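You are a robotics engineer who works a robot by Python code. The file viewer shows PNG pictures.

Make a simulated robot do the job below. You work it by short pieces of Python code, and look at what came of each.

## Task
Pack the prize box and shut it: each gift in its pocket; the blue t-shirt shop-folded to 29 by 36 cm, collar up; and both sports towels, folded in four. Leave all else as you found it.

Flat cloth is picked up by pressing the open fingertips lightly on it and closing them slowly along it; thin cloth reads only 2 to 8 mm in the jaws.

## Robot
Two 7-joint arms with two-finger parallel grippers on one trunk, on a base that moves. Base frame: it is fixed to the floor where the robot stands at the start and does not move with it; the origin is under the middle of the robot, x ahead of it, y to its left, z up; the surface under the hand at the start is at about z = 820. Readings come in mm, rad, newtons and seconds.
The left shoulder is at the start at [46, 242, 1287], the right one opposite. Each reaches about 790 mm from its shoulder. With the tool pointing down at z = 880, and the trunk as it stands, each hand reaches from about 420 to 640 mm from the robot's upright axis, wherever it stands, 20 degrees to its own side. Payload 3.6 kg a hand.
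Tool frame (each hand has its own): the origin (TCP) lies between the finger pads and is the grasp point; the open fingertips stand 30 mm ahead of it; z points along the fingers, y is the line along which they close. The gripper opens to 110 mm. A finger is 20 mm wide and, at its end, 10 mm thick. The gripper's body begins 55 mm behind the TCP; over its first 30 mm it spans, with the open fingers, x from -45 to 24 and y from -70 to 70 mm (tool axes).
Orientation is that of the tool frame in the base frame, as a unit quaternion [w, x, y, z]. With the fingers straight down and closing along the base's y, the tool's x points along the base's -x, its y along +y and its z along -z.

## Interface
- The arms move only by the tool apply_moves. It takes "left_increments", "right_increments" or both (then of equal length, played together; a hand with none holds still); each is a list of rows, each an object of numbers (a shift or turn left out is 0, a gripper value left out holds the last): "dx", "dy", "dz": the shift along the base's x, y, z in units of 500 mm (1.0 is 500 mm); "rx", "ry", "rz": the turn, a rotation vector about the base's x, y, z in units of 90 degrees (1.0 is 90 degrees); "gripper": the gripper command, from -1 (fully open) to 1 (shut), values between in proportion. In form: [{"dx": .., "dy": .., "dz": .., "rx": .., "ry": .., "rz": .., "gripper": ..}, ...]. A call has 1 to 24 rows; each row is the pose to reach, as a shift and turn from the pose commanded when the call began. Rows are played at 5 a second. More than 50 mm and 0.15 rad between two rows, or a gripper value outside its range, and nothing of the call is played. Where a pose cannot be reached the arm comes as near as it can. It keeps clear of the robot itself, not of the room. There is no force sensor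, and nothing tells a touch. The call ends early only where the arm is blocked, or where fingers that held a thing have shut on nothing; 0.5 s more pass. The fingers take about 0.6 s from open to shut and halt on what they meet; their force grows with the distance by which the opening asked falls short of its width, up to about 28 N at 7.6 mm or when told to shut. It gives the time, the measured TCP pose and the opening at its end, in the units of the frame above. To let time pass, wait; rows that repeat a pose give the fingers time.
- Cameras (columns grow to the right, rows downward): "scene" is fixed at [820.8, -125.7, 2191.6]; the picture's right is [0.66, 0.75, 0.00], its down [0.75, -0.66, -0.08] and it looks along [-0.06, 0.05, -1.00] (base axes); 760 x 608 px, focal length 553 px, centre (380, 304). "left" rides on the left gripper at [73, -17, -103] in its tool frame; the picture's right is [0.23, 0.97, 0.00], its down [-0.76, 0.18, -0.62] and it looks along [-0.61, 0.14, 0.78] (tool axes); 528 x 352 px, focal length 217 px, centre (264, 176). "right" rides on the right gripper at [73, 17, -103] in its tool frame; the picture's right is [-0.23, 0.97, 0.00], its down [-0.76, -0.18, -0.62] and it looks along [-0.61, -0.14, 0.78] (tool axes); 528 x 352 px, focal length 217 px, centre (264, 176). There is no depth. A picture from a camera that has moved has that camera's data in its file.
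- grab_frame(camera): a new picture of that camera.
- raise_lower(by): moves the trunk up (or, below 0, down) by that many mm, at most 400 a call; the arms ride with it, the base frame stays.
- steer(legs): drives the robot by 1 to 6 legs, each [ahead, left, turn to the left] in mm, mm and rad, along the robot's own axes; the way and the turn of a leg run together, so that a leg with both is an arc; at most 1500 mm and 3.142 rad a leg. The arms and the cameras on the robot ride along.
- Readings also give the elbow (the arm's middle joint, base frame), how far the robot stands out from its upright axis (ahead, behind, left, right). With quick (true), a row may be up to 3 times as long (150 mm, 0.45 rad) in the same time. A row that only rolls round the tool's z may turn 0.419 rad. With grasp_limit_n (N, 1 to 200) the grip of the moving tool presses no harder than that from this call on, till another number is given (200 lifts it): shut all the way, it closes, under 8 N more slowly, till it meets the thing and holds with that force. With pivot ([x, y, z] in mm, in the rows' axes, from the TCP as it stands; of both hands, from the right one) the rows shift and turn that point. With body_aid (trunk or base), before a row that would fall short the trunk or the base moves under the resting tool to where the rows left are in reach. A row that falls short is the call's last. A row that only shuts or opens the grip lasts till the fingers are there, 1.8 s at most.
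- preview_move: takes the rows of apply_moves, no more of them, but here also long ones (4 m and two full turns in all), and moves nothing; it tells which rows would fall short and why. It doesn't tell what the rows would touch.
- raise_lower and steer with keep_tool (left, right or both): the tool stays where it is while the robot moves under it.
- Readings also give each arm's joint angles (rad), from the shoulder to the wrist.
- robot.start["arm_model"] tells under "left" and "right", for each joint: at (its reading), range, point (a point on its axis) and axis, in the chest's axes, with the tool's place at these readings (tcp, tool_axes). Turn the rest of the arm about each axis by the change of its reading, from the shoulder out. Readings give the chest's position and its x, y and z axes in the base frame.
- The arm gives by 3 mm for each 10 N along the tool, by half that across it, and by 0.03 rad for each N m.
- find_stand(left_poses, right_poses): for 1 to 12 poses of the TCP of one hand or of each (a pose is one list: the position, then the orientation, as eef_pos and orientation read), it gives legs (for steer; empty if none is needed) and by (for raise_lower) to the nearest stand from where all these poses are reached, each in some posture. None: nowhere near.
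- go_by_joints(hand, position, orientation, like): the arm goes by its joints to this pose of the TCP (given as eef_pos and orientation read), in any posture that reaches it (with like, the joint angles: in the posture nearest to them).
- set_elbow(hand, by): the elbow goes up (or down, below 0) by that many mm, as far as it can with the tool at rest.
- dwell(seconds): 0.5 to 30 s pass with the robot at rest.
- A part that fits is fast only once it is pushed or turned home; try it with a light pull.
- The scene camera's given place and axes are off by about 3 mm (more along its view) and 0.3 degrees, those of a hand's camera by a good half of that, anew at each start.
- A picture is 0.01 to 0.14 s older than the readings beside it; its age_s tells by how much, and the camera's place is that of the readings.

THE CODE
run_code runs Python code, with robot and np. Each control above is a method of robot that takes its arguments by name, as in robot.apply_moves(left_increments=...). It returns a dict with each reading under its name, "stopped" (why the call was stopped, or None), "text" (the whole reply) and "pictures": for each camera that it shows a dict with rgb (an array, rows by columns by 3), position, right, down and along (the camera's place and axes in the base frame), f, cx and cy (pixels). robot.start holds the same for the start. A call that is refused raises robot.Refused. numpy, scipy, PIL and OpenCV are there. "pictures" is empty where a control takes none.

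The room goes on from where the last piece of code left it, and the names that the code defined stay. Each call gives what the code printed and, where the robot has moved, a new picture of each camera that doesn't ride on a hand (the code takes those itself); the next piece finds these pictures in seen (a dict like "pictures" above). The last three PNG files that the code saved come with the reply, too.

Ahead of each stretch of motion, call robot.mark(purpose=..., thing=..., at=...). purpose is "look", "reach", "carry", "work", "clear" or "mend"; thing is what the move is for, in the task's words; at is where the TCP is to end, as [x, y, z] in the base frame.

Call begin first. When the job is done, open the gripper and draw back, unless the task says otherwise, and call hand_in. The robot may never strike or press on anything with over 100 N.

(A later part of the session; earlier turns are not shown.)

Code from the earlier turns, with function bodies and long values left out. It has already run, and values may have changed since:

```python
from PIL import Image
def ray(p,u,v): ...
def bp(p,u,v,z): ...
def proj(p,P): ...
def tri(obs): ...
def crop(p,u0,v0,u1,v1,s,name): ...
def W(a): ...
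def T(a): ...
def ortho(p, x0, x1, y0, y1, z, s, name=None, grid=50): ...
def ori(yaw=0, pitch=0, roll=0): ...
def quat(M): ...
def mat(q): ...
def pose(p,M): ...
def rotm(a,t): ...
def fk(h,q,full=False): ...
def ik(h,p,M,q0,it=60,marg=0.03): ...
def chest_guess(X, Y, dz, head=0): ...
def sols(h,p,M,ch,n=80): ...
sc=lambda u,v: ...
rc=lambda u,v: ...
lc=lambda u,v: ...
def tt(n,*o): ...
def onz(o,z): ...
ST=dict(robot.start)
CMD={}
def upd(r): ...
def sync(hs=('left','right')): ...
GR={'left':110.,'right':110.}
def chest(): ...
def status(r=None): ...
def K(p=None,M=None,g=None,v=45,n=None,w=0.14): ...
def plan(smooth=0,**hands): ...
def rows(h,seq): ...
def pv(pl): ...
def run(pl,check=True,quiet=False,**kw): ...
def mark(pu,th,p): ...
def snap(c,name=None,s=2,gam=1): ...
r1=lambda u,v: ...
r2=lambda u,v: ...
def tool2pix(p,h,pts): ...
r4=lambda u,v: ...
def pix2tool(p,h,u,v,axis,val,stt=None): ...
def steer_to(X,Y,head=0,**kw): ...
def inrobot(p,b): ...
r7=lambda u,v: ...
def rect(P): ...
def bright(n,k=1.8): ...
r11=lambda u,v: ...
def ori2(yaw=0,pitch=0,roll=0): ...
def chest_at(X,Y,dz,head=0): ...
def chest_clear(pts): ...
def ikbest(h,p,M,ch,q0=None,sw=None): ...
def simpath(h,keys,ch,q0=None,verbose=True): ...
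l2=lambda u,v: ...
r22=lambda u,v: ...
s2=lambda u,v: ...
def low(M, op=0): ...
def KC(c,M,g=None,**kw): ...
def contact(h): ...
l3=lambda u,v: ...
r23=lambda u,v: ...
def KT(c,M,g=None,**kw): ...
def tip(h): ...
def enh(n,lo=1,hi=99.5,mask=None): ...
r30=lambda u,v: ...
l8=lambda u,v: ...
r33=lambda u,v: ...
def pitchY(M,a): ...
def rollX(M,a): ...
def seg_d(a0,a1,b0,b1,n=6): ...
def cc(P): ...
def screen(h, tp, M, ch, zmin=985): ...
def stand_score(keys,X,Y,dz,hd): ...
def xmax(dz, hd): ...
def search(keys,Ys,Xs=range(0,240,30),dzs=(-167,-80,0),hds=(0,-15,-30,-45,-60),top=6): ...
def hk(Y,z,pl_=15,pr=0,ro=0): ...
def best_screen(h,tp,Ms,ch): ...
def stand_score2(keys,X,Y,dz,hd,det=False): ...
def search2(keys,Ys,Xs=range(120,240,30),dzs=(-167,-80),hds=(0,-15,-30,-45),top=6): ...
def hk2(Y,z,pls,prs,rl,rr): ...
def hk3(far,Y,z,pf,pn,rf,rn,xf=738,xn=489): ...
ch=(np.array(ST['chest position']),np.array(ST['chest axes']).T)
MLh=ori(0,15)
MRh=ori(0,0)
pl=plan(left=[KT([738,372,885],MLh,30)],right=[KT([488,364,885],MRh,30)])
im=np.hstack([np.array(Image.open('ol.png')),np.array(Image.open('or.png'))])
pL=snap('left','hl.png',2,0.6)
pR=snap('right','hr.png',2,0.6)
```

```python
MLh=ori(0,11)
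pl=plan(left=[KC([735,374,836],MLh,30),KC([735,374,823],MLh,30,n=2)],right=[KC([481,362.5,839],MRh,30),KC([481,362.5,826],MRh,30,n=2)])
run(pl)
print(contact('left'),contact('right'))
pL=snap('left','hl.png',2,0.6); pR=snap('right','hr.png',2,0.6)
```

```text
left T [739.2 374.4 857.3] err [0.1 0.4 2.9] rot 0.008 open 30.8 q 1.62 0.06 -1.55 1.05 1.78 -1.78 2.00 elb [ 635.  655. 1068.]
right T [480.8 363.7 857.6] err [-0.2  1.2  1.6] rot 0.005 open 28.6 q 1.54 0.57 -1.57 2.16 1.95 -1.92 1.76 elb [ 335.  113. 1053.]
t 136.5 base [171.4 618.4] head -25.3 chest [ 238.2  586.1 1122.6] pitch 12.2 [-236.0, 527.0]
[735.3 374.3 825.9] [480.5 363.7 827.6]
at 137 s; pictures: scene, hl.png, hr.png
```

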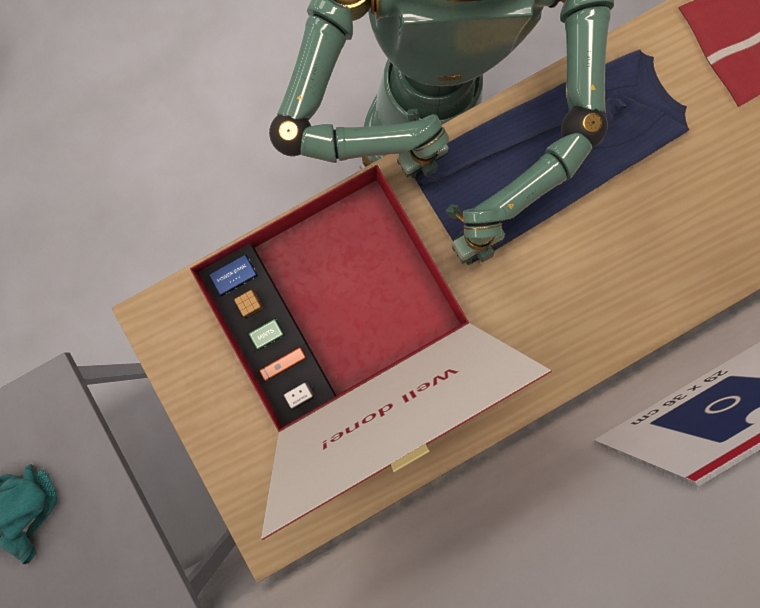

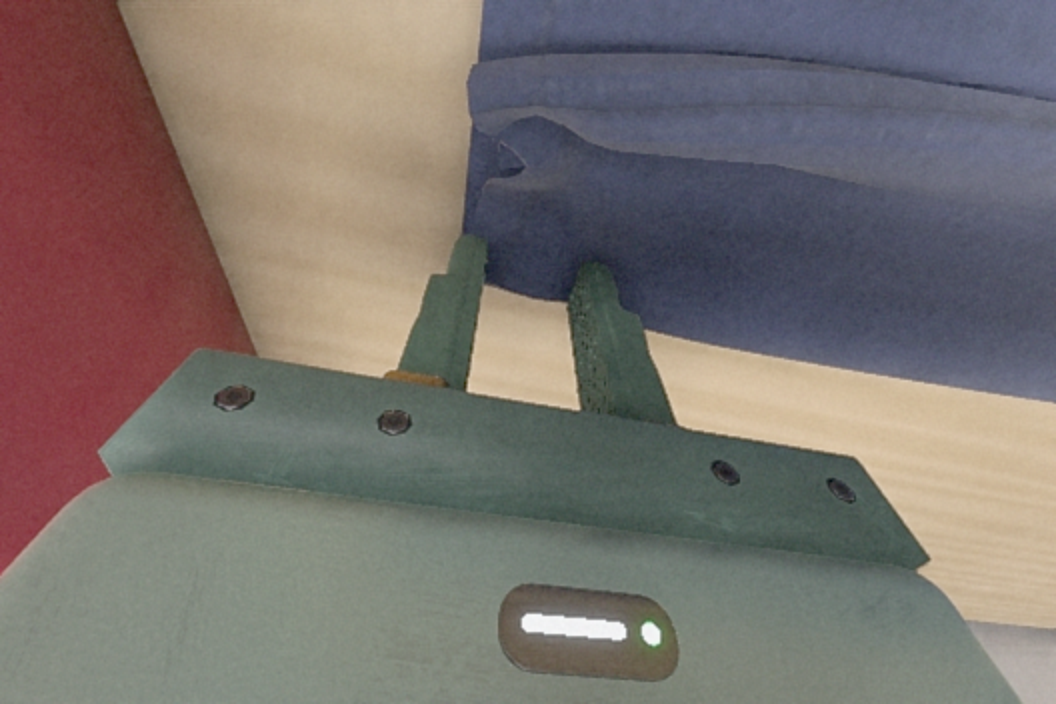

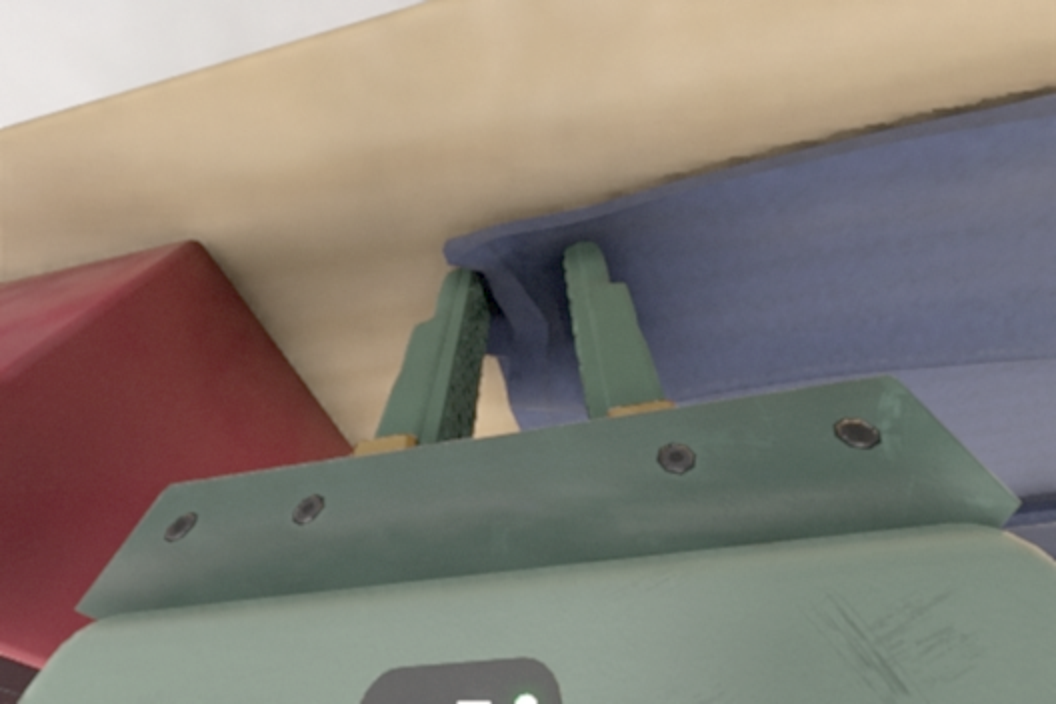

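```python
pl=plan(left=[KC([735,386,823.3],MLh,3,n=7),KC([735,386,823.3],MLh,0,n=2)],right=[KC([481,374.5,825.2],MRh,3,n=7),KC([481,374.5,825.2],MRh,0,n=2)])
run(pl)
mark('work','blue t-shirt (fold the hem up to the shoulders)',[738,840,880])
pl=plan(left=[KC([735,384,900],MLh,0,v=30)],right=[KC([481,374,903],MRh,0,v=30)])
run(pl)
pL=snap('left','hl.png',2,0.6); pR=snap('right','hr.png',2,0.6)
```

```text
t: 138.9
left_eef_pos: [803.6, 220.6, 857.3]
left_orientation: [0.096, 0.107, 0.99, -0.012]
left_opening: 4.1
left_joint angles: [1.618, 0.11, -1.548, 1.122, 1.782, -1.782, 2.026]
left_elbow: [768.0, 518.1, 1067.9]
right_eef_pos: [549.9, 263.8, 857.6]
right_orientation: [0.004, 0.107, 0.994, 0.0]
right_opening: 2.4
right_joint angles: [1.536, 0.538, -1.564, 2.155, 1.948, -1.932, 1.799]
right_elbow: [360.1, 45.0, 1050.0]
left joints allow a turn about the tool's z of: [5.061, -1.047]
right joints allow a turn about the tool's z of: [1.222, -5.236]
trunk travel left (down, up): [-236.0, 527.0]
robot x, y, heading: [298.3, 568.2, -0.655]
stands out: [650.0, 310.0, 310.0, 430.0]
chest position: [357.0, 522.3, 1122.8]
chest axes: [[0.7748, -0.596, -0.2109], [0.6097, 0.7927, 0.0], [0.1672, -0.1286, 0.9775]]
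stopped in row 7 (left hand): the held thing left the tool; the commanded pose is now the measured one
left T [738.8 385.4 857.3] err [-0.3 -0.6  2.6] rot 0.005 open 4.1 q 1.62 0.11 -1.55 1.12 1.78 -1.78 2.03 elb [ 641.  669. 1068.]
right T [481.7 374.  857.6] err [ 0.7 -0.5  2.4] rot 0.008 open 2.4 q 1.54 0.54 -1.56 2.15 1.95 -1.93 1.80 elb [ 342.  120. 1050.]
t 138.9 base [171.5 618.4] head -25.3 chest [ 238.6  585.9 1122.8] pitch 12.2 [-236.0, 527.0]
Traceback (most recent call last):
  File "code78", line 2, in <module>
    run(pl)
    ~~~^^^^
  File "code9", line 54, in run
    print(r['text']);status();sync(list(pl));raise RuntimeError('stopped')
                                             ^^^^^^^^^^^^^^^^^^^^^^^^^^^^^
RuntimeError: stopped
at 139 s; pictures: scene
```

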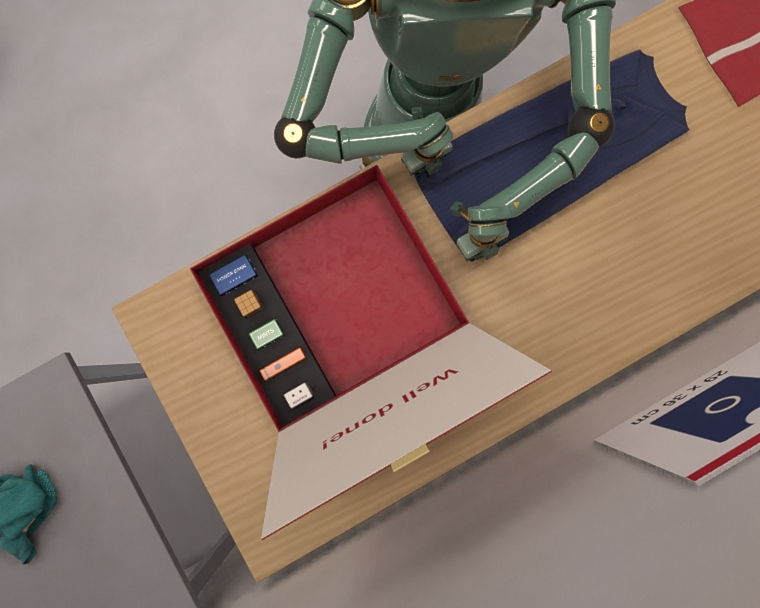

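```python
pL=snap('left','hl.png',2,0.6); pR=snap('right','hr.png',2,0.6)
crop(pL,190,60,350,200,6,'cl.png'); bright('cl.png',2.0)
```

```text
at 139 s; pictures: hl.png, hr.png, cl.png
```

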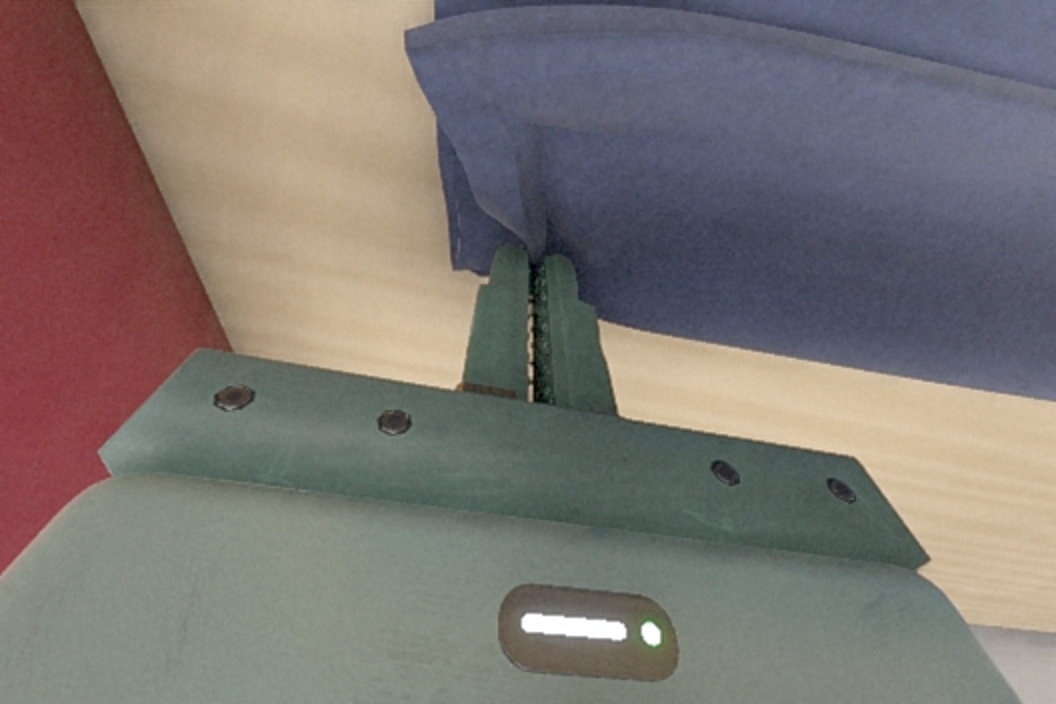

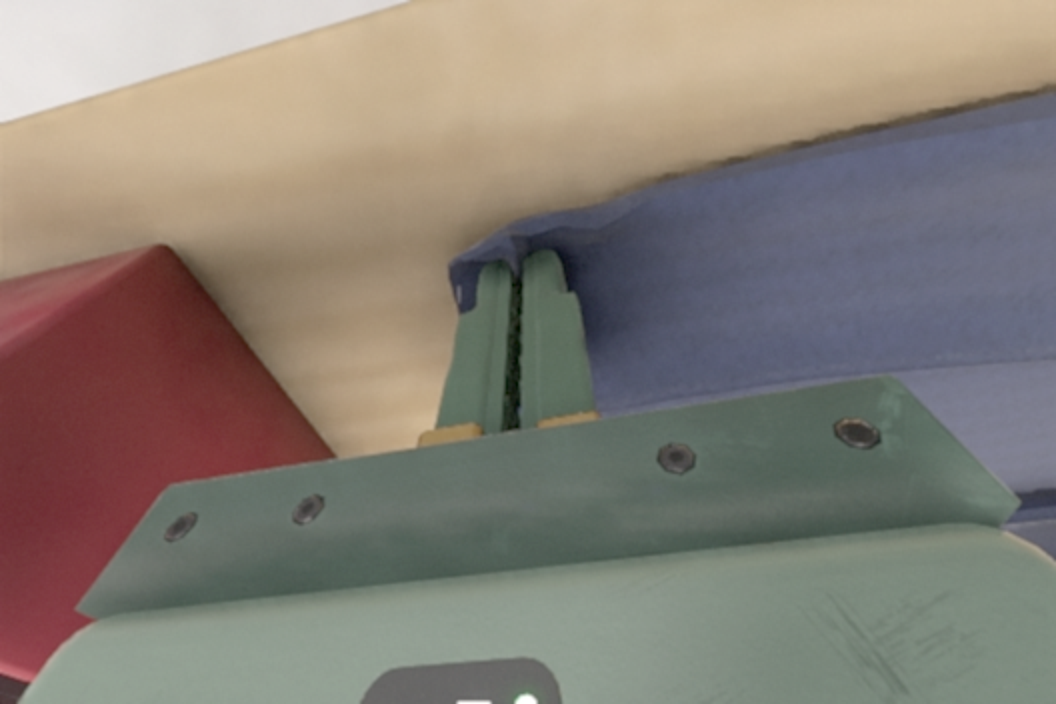

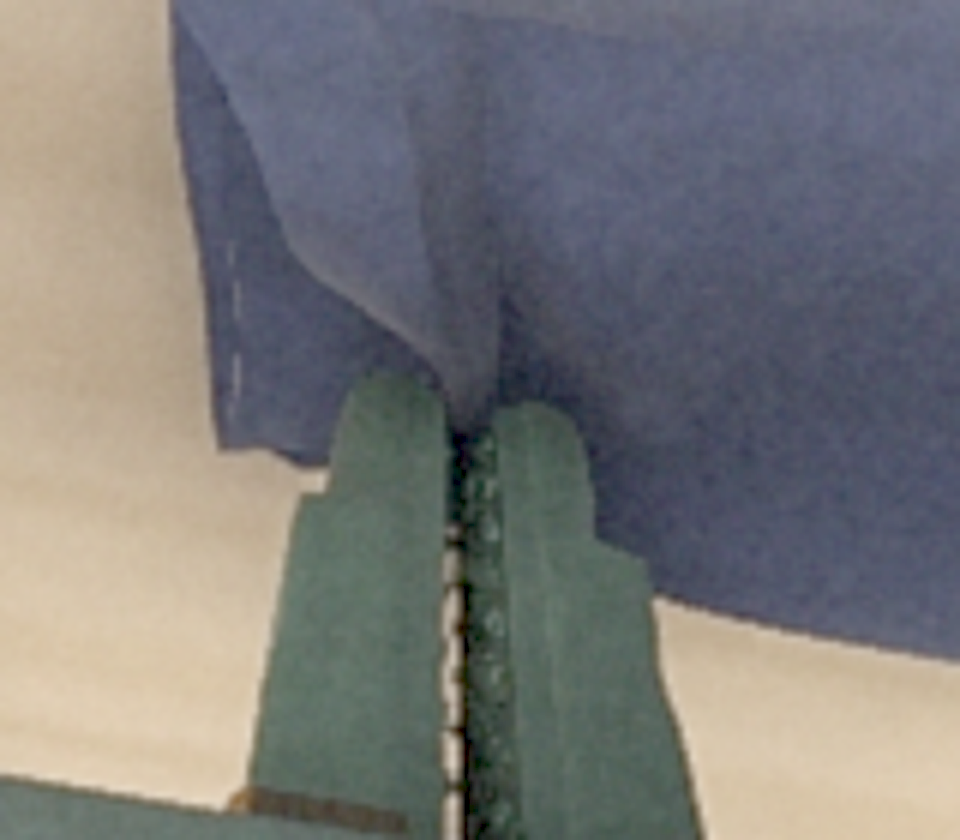

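```python
mark('work','blue t-shirt (fold the hem up to the shoulders)',[738,840,880])
pl=plan(left=[K(g=0,n=2),KC([735,384,895],MLh,0,v=25)],right=[K(g=0,n=2),KC([481,374,897],MRh,0,v=25)])
GR['left']=0;GR['right']=0
run(pl)
pL=snap('left','hl.png',2,0.6); pR=snap('right','hr.png',2,0.6)
crop(seen['scene'] if False else snap('scene'),380,130,560,290,6,'cs.png'); bright('cs.png',1.6)
```

```text
left T [739.8 384.8 925.6] err [ 0.7  0.8 -0.8] rot 0.004 open 2.4 q 1.74 0.12 -1.51 1.16 1.94 -1.92 2.09 elb [ 646.  670. 1107.]
right T [481.1 374.8 926.4] err [ 0.1  0.8 -0.6] rot 0.007 open 2.4 q 1.75 0.53 -1.54 2.18 2.20 -1.96 1.85 elb [ 351.  117. 1109.]
t 140.5 base [171.5 618.3] head -25.3 chest [ 239.   585.5 1122.9] pitch 12.2 [-236.0, 527.0]
at 141 s; pictures: scene, hl.png, hr.png, cs.png
```

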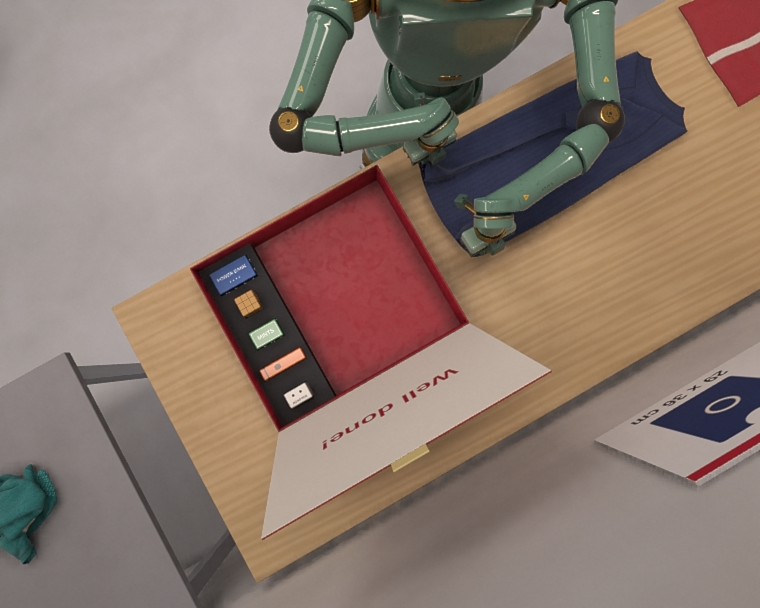

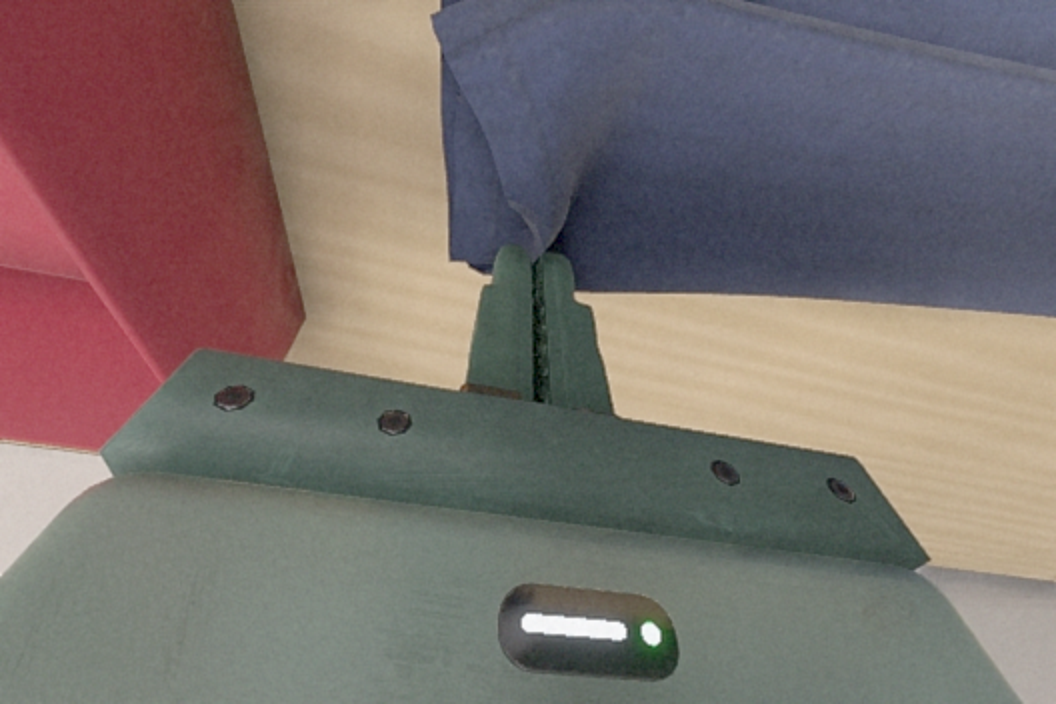

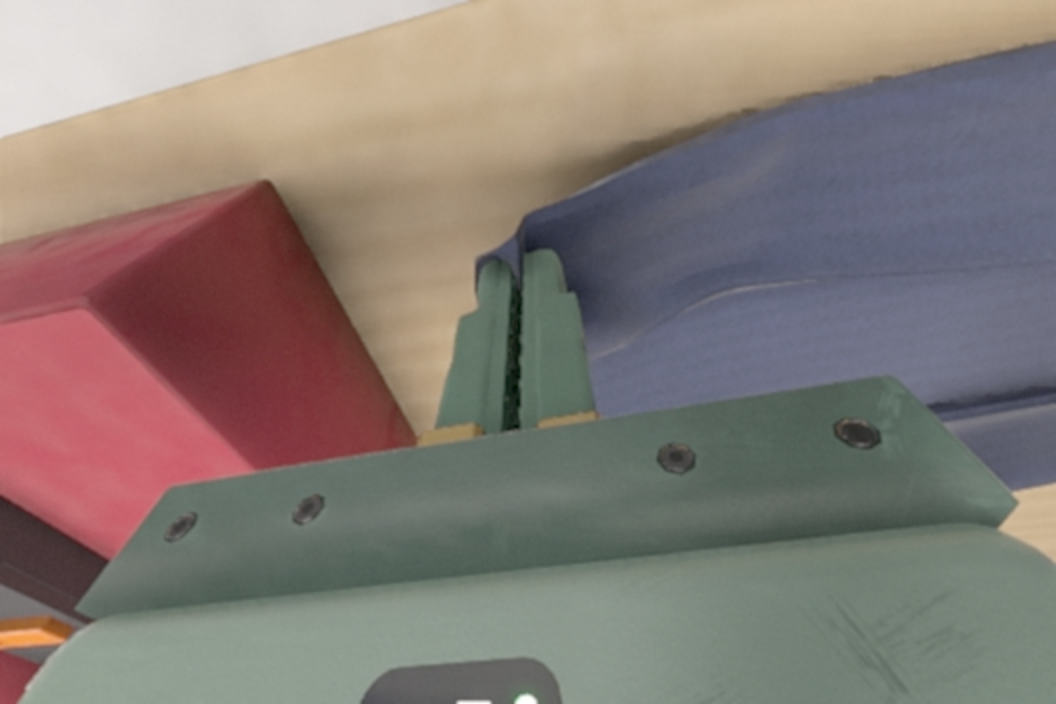

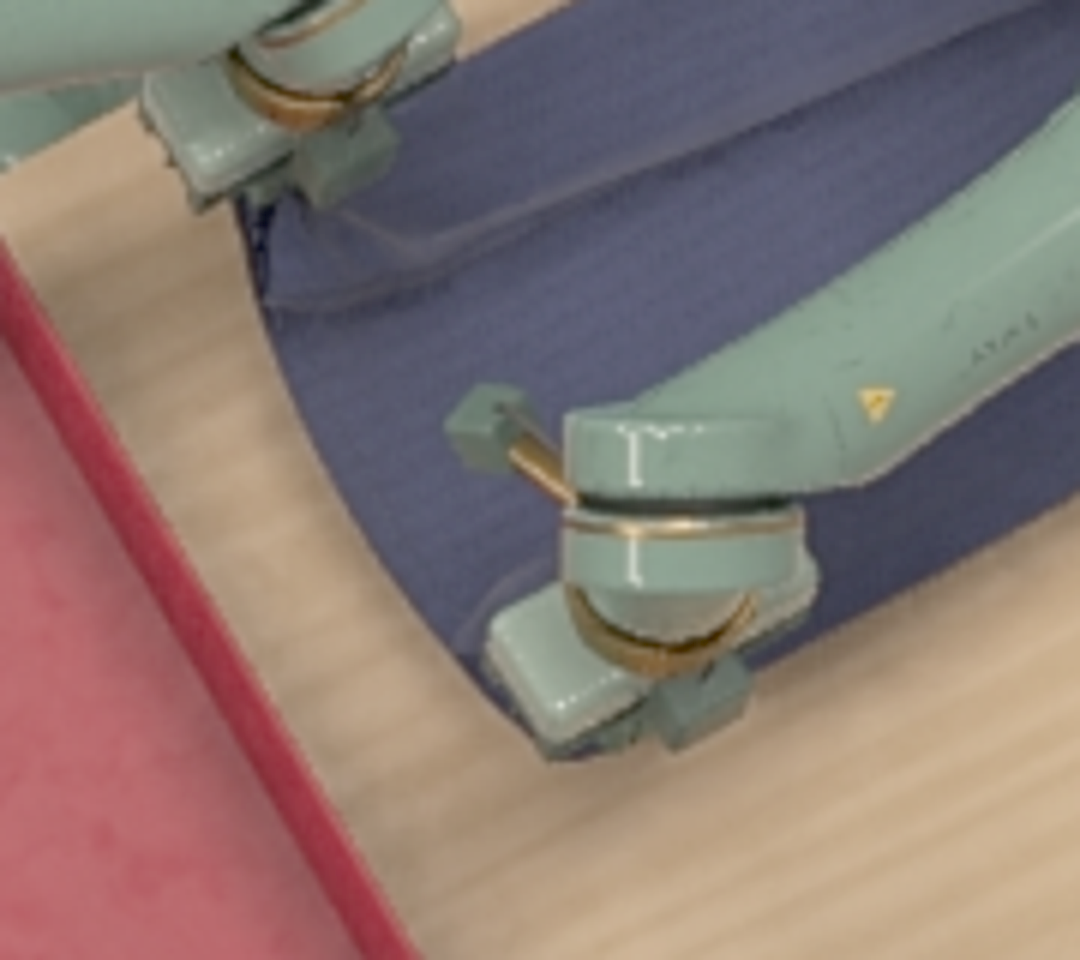

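```python
ch=(np.array(ST['chest position']),np.array(ST['chest axes']).T)
ML1=rollX(ori(0,18),-8); MR1=rollX(ori(0,5),15)
ML2=rollX(ori(0,11),-20); MR2=rollX(ori(0,0),-20)
kl=[KC([738,384,1055],ML1,0),KC([738,384+85,975],rollX(ori(0,14),-14),0),KC([738,384+150,845],ML2,0)]
kr=[KC([478,374,1057],MR1,0),KC([478,374+85,977],rollX(ori(0,3),-3),0),KC([478,374+150,847],MR2,0)]
for h,ks in (('left',kl),('right',kr)):
    simpath(h,[(CMD[h][0],CMD[h][1])]+[(k['p'],k['M']) for k in ks],ch,np.array(ST[h+'_joint angles']))
print(pv(plan(left=kl,right=kr)))
```

```text
l [739. 384. 926.] ep 0 er 0.00 q 1.74 0.11 -1.52 1.15 1.94 -1.92 2.09 elb [ 645.  668. 1107.] chest 236
l [ 738.  388. 1086.] ep 0 er 0.00 q 2.01 0.18 -1.43 1.26 2.10 -2.04 2.21 elb [ 646.  692. 1193.] chest 242
l [ 740.  477. 1006.] ep 0 er 0.00 q 1.80 0.56 -1.38 1.71 1.94 -1.85 2.20 elb [ 673.  804. 1128.] chest 242
l [742. 545. 874.] ep 0 er 0.00 q 1.42 0.83 -1.33 1.89 1.60 -1.49 1.96 elb [ 648.  892. 1043.] chest 251
r [481. 374. 927.] ep 0 er 0.00 q 1.74 0.54 -1.53 2.19 2.19 -1.96 1.84 elb [ 350.  116. 1108.] chest 102
r [ 484.  366. 1087.] ep 0 er 0.00 q 1.98 0.68 -1.26 2.09 2.61 -1.93 1.70 elb [ 308.   93. 1178.] chest 127
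r [ 482.  461. 1007.] ep 0 er 0.00 q 2.05 0.24 -1.53 2.11 2.40 -1.92 2.05 elb [ 403.  189. 1201.] chest 30
r [478. 534. 875.] ep 0 er 0.00 q 1.91 -0.25 -1.86 1.84 2.25 -1.92 2.24 elb [ 463.  326. 1149.] chest 11
PREVIEW 11 [ 0  1  2  3  4  5  6  7  8  9 10] right hand would fall short: row 10, 11 (row 10: the arm would meet the robot's body; short by 21.0 mm and 0.035 rad; the last pose is in reach with the trunk moved by 50.0 mm; with body_aid the robot looks for a place from which the rows are in reach)
False
at 141 s; pictures: scene
```

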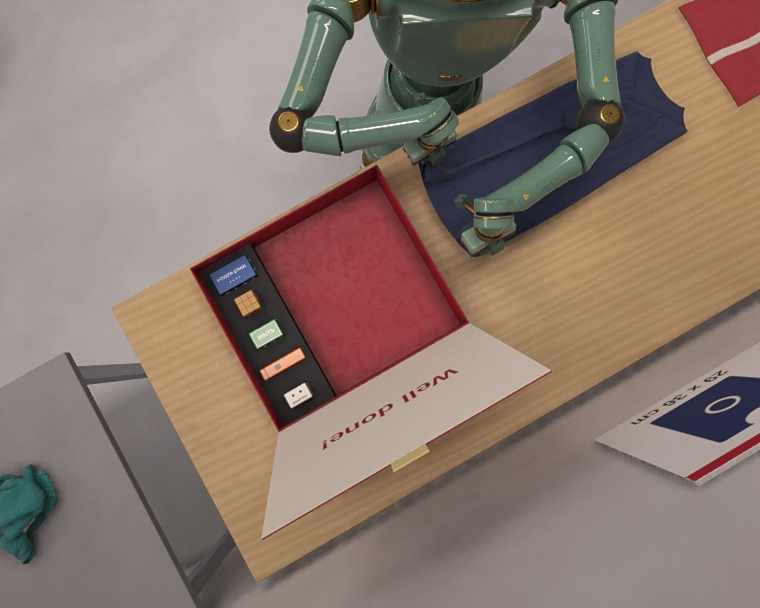

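```python
ML1=rollX(ori(0,20),-10); MR1=rollX(ori(0,3),12)
ML2=rollX(ori(0,11),-20); MR2=rollX(ori(0,-10),-20)
kl=[KC([738,364,1055],ML1,0),KC([738,364+85,975],rollX(ori(0,14),-14),0),KC([738,364+150,845],ML2,0),KC([738,364+170,850],ML2,0),KC([738,364+170,900],ML2,0)]
kr=[KC([478,354,1057],MR1,0),KC([478,354+85,977],rollX(ori(0,-4),-5),0),KC([481,354+150,847],MR2,0),KC([481,354+170,850],MR2,0),KC([481,354+170,900],MR2,0)]
for h,ks in (('left',kl),('right',kr)):
    simpath(h,[(CMD[h][0],CMD[h][1])]+[(k['p'],k['M']) for k in ks],ch,np.array(ST[h+'_joint angles']))
print(pv(plan(left=kl,right=kr)))
```

```text
l [739. 384. 926.] ep 0 er 0.00 q 1.74 0.11 -1.52 1.15 1.94 -1.92 2.09 elb [ 645.  668. 1107.] chest 236
l [ 737.  369. 1086.] ep 0 er 0.00 q 2.00 0.14 -1.42 1.23 2.03 -1.99 2.20 elb [ 642.  679. 1190.] chest 236
l [ 740.  457. 1006.] ep 0 er 0.00 q 1.80 0.50 -1.39 1.65 1.93 -1.84 2.19 elb [ 673.  785. 1130.] chest 248
l [742. 525. 874.] ep 0 er 0.00 q 1.44 0.77 -1.34 1.85 1.59 -1.50 1.98 elb [ 654.  873. 1042.] chest 253
l [742. 545. 879.] ep 0 er 0.00 q 1.43 0.83 -1.33 1.89 1.61 -1.50 1.96 elb [ 649.  892. 1046.] chest 250
l [742. 545. 929.] ep 0 er 0.00 q 1.54 0.84 -1.31 1.91 1.75 -1.60 2.01 elb [ 655.  891. 1072.] chest 241
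r [481. 374. 927.] ep 0 er 0.00 q 1.74 0.54 -1.53 2.19 2.19 -1.96 1.84 elb [ 350.  116. 1108.] chest 102
r [ 482.  348. 1087.] ep 0 er 0.00 q 2.02 0.70 -1.31 2.07 2.67 -2.00 1.68 elb [ 301.   91. 1186.] chest 141
r [ 473.  442. 1007.] ep 0 er 0.00 q 2.06 0.27 -1.56 2.07 2.54 -1.97 2.01 elb [ 397.  183. 1204.] chest 42
r [476. 515. 876.] ep 0 er 0.00 q 1.89 -0.19 -1.86 1.78 2.40 -1.96 2.15 elb [ 461.  308. 1142.] chest 27
r [476. 535. 879.] ep 0 er 0.00 q 1.89 -0.25 -1.85 1.73 2.43 -1.97 2.16 elb [ 464.  327. 1144.] chest 22
r [476. 535. 929.] ep 0 er 0.00 q 2.02 -0.23 -1.78 1.75 2.57 -2.01 2.17 elb [ 458.  325. 1183.] chest 12
True
at 141 s; pictures: scene
```

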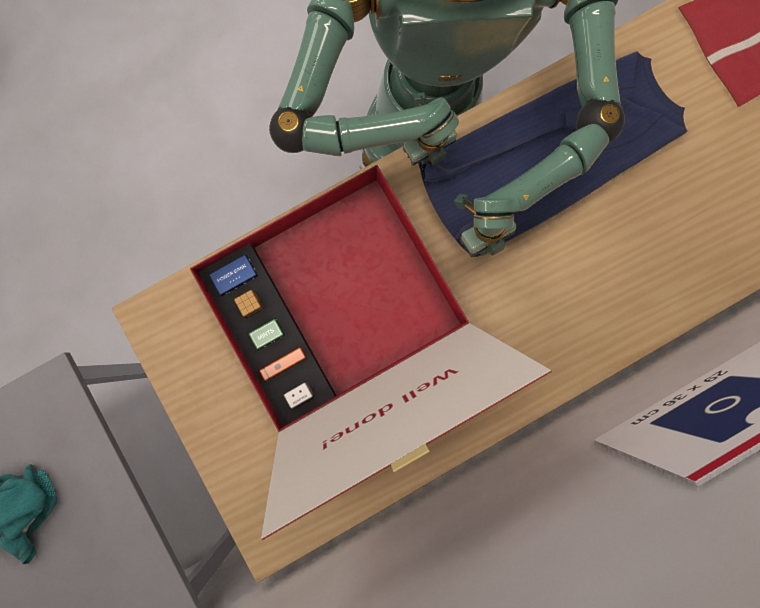

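```python
pl=plan(left=[KT([747,364,1057],ML1,0,v=30)],right=[KT([478,354,1057],MR1,0,v=30)])
run(pl)
pS=snap('scene'); ortho(pS,380,900,250,1200,825,1,'o1.png',50); bright('o1.png',1.4)
pL=snap('left','hl.png',2,0.6); pR=snap('right','hr.png',2,0.6)
```

```text
left T [ 737.1  368.9 1084.3] err [ 0.4  0.  -0.5] rot 0.005 open 2.4 q 2.00 0.15 -1.43 1.24 2.02 -1.98 2.20 elb [ 642.  681. 1190.]
right T [ 476.9  347.4 1085.8] err [ 0.5 -0.3 -0.5] rot 0.010 open 2.4 q 2.01 0.70 -1.30 2.08 2.68 -2.01 1.69 elb [ 299.   90. 1185.]
t 142.4 base [171.5 618.3] head -25.3 chest [ 238.9  585.4 1123. ] pitch 12.2 [-236.0, 527.0]
at 143 s; pictures: scene, o1.png, hl.png, hr.png
```

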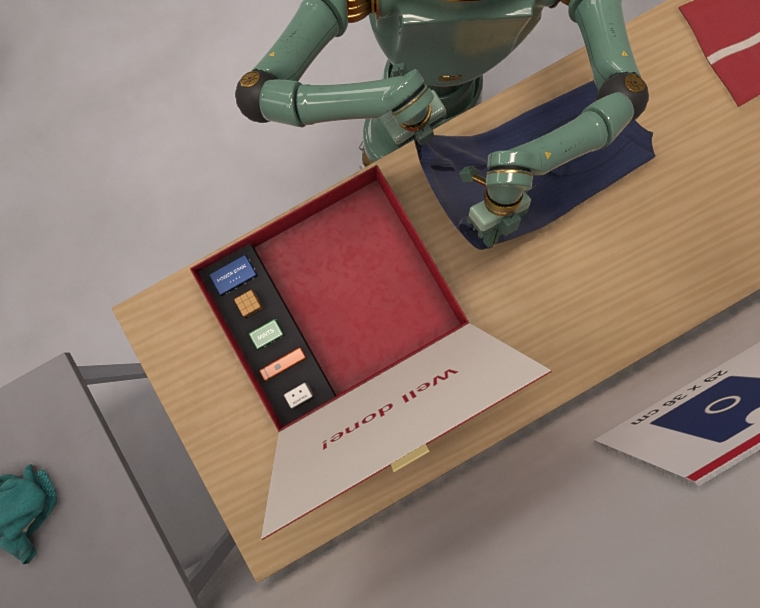

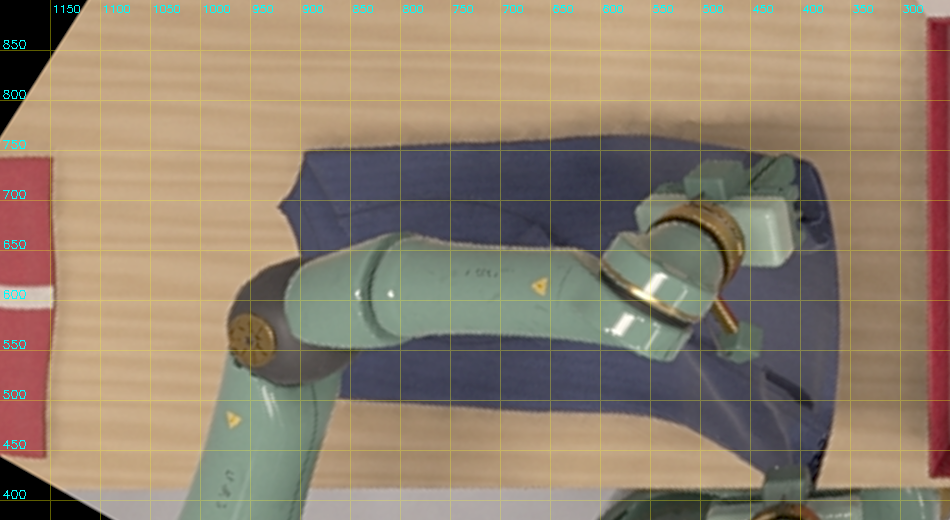

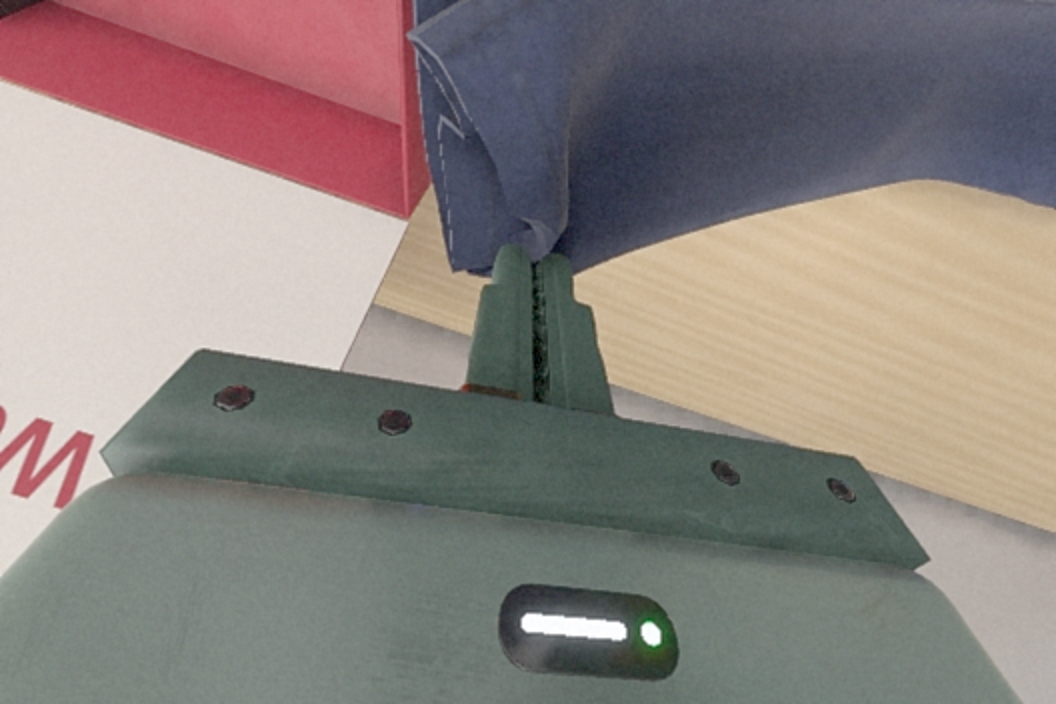

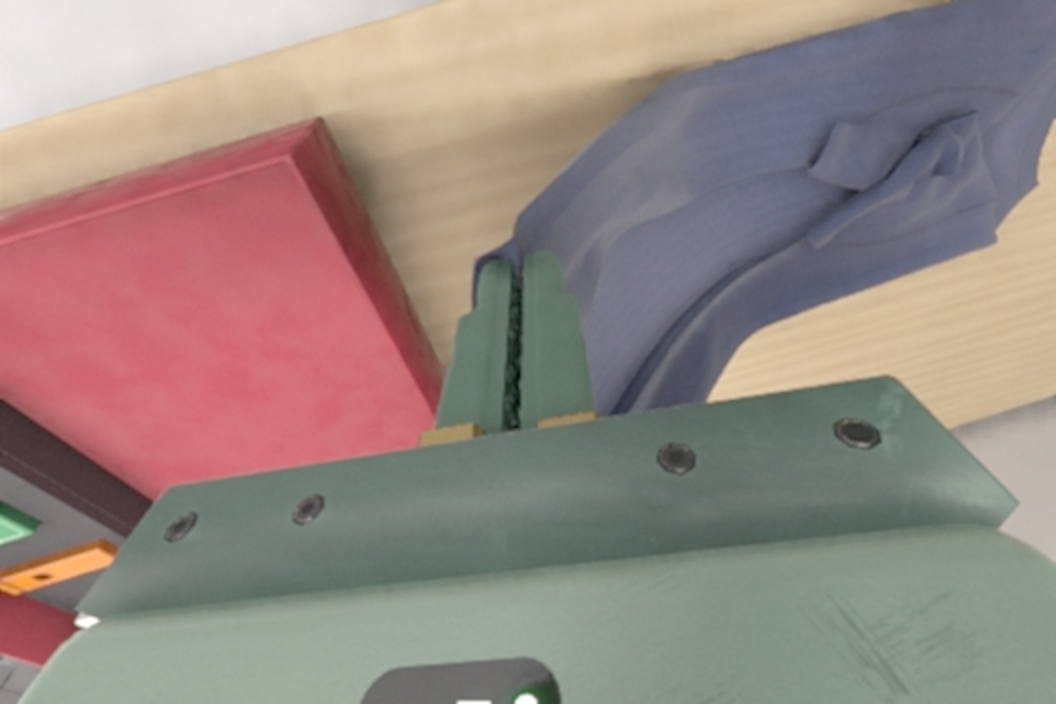

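```python
r=steer_to(171.5+10,618.3+355,-25.3)
print(tip('left'),tip('right'))
pS=snap('scene'); ortho(pS,380,900,400,1100,825,1.6,'o1.png',50); bright('o1.png',1.4)
pL=snap('left','hl.png',2,0.6); pR=snap('right','hr.png',2,0.6)
```

```text
left T [ 749.   725.3 1084.3] err [0. 0. 0.] rot 0.000 open 2.4 q 2.00 0.15 -1.43 1.24 2.02 -1.98 2.20 elb [ 655. 1037. 1190.]
right T [ 489.   704.4 1085.8] err [0. 0. 0.] rot 0.000 open 2.4 q 2.01 0.70 -1.30 2.08 2.68 -2.01 1.69 elb [ 311.  447. 1185.]
t 145.6 base [181.4 977.3] head -25.5 chest [ 251.2  942.9 1123.2] pitch 12.2 [-236.0, 527.0]
[ 759.3  720.2 1056.6] [ 490.3  710.7 1056.5]
at 146 s; pictures: scene, o1.png, hl.png, hr.png
```

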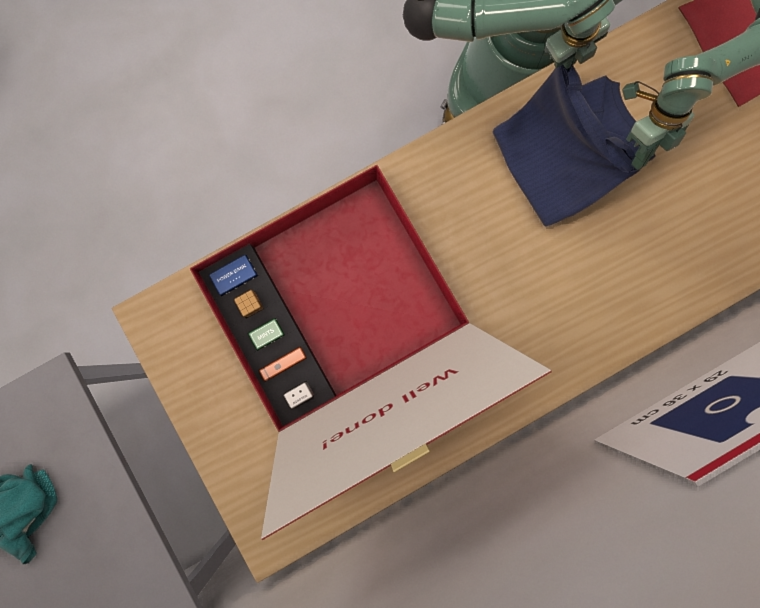

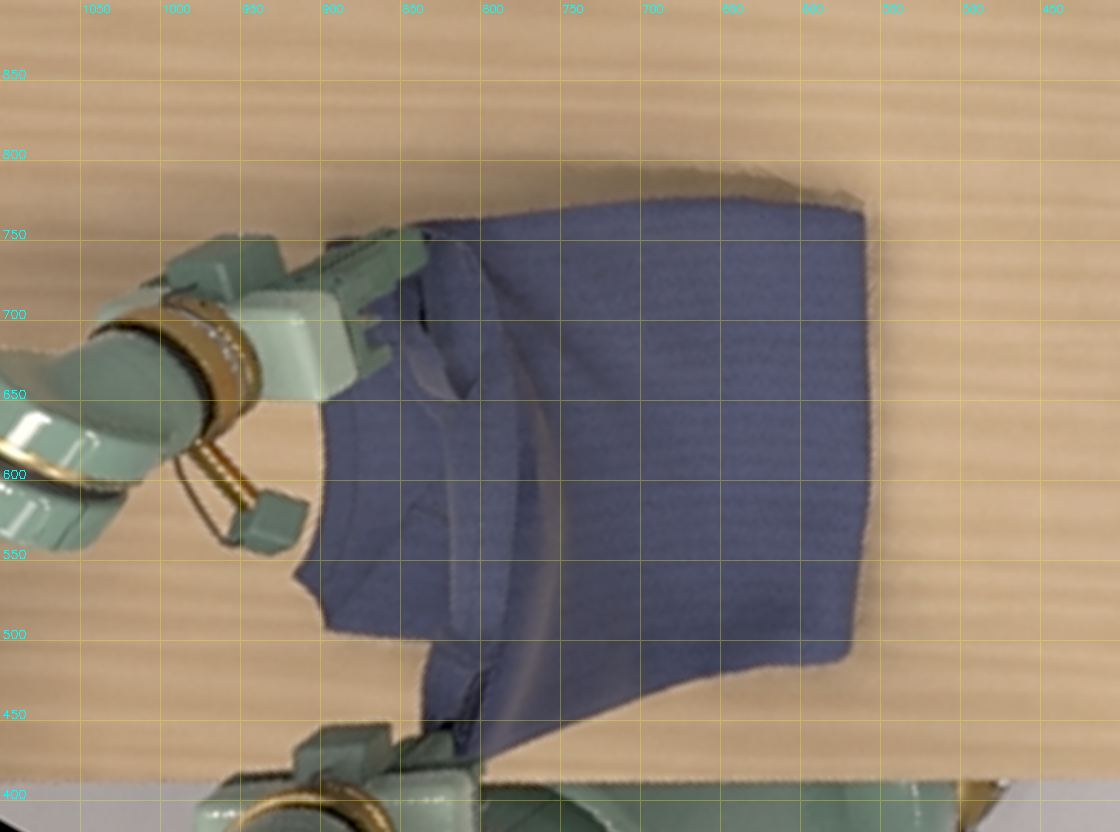

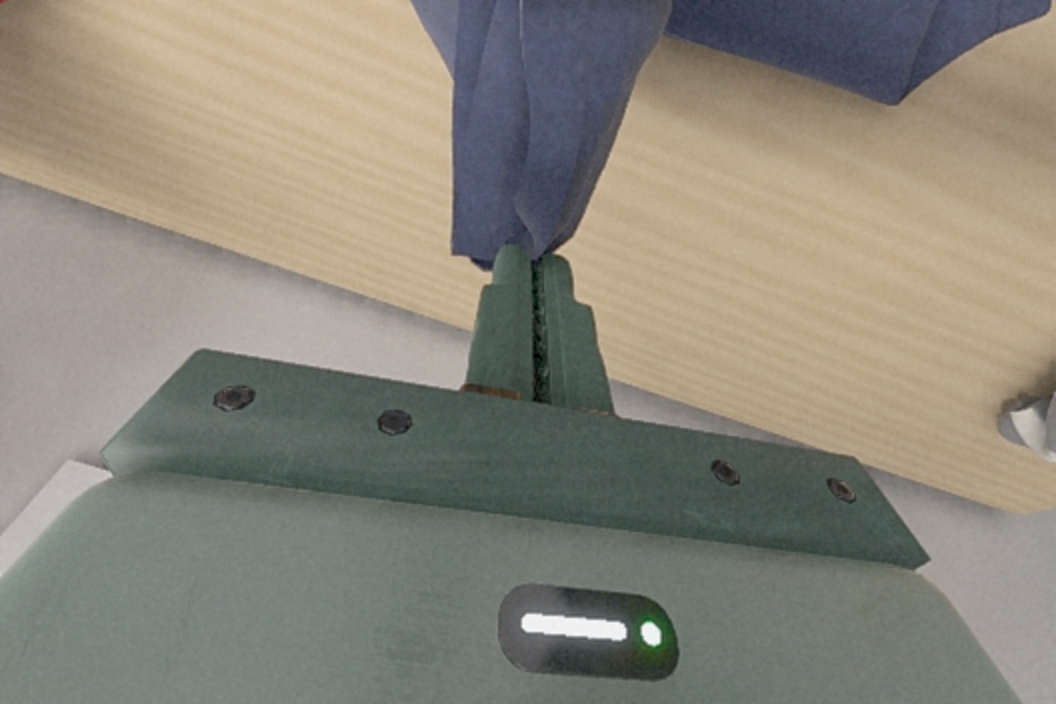

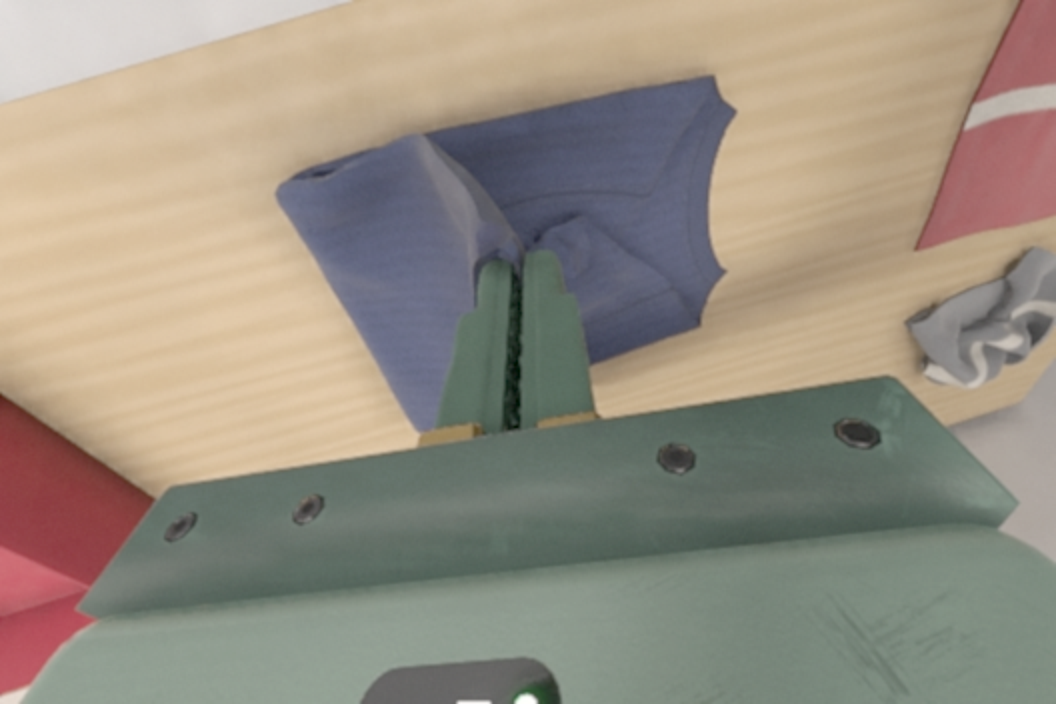

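```python
crop(pS,485,50,665,235,6,'cs.png'); enh('cs.png',1,70)
ortho(pR,440,820,500,1000,826,2,'or.png',20); bright('or.png',1.5)
ortho(pL,600,820,700,1000,826,3,'ol.png',20); bright('ol.png',1.5)
```

```text
at 146 s; pictures: cs.png, or.png, ol.png
```

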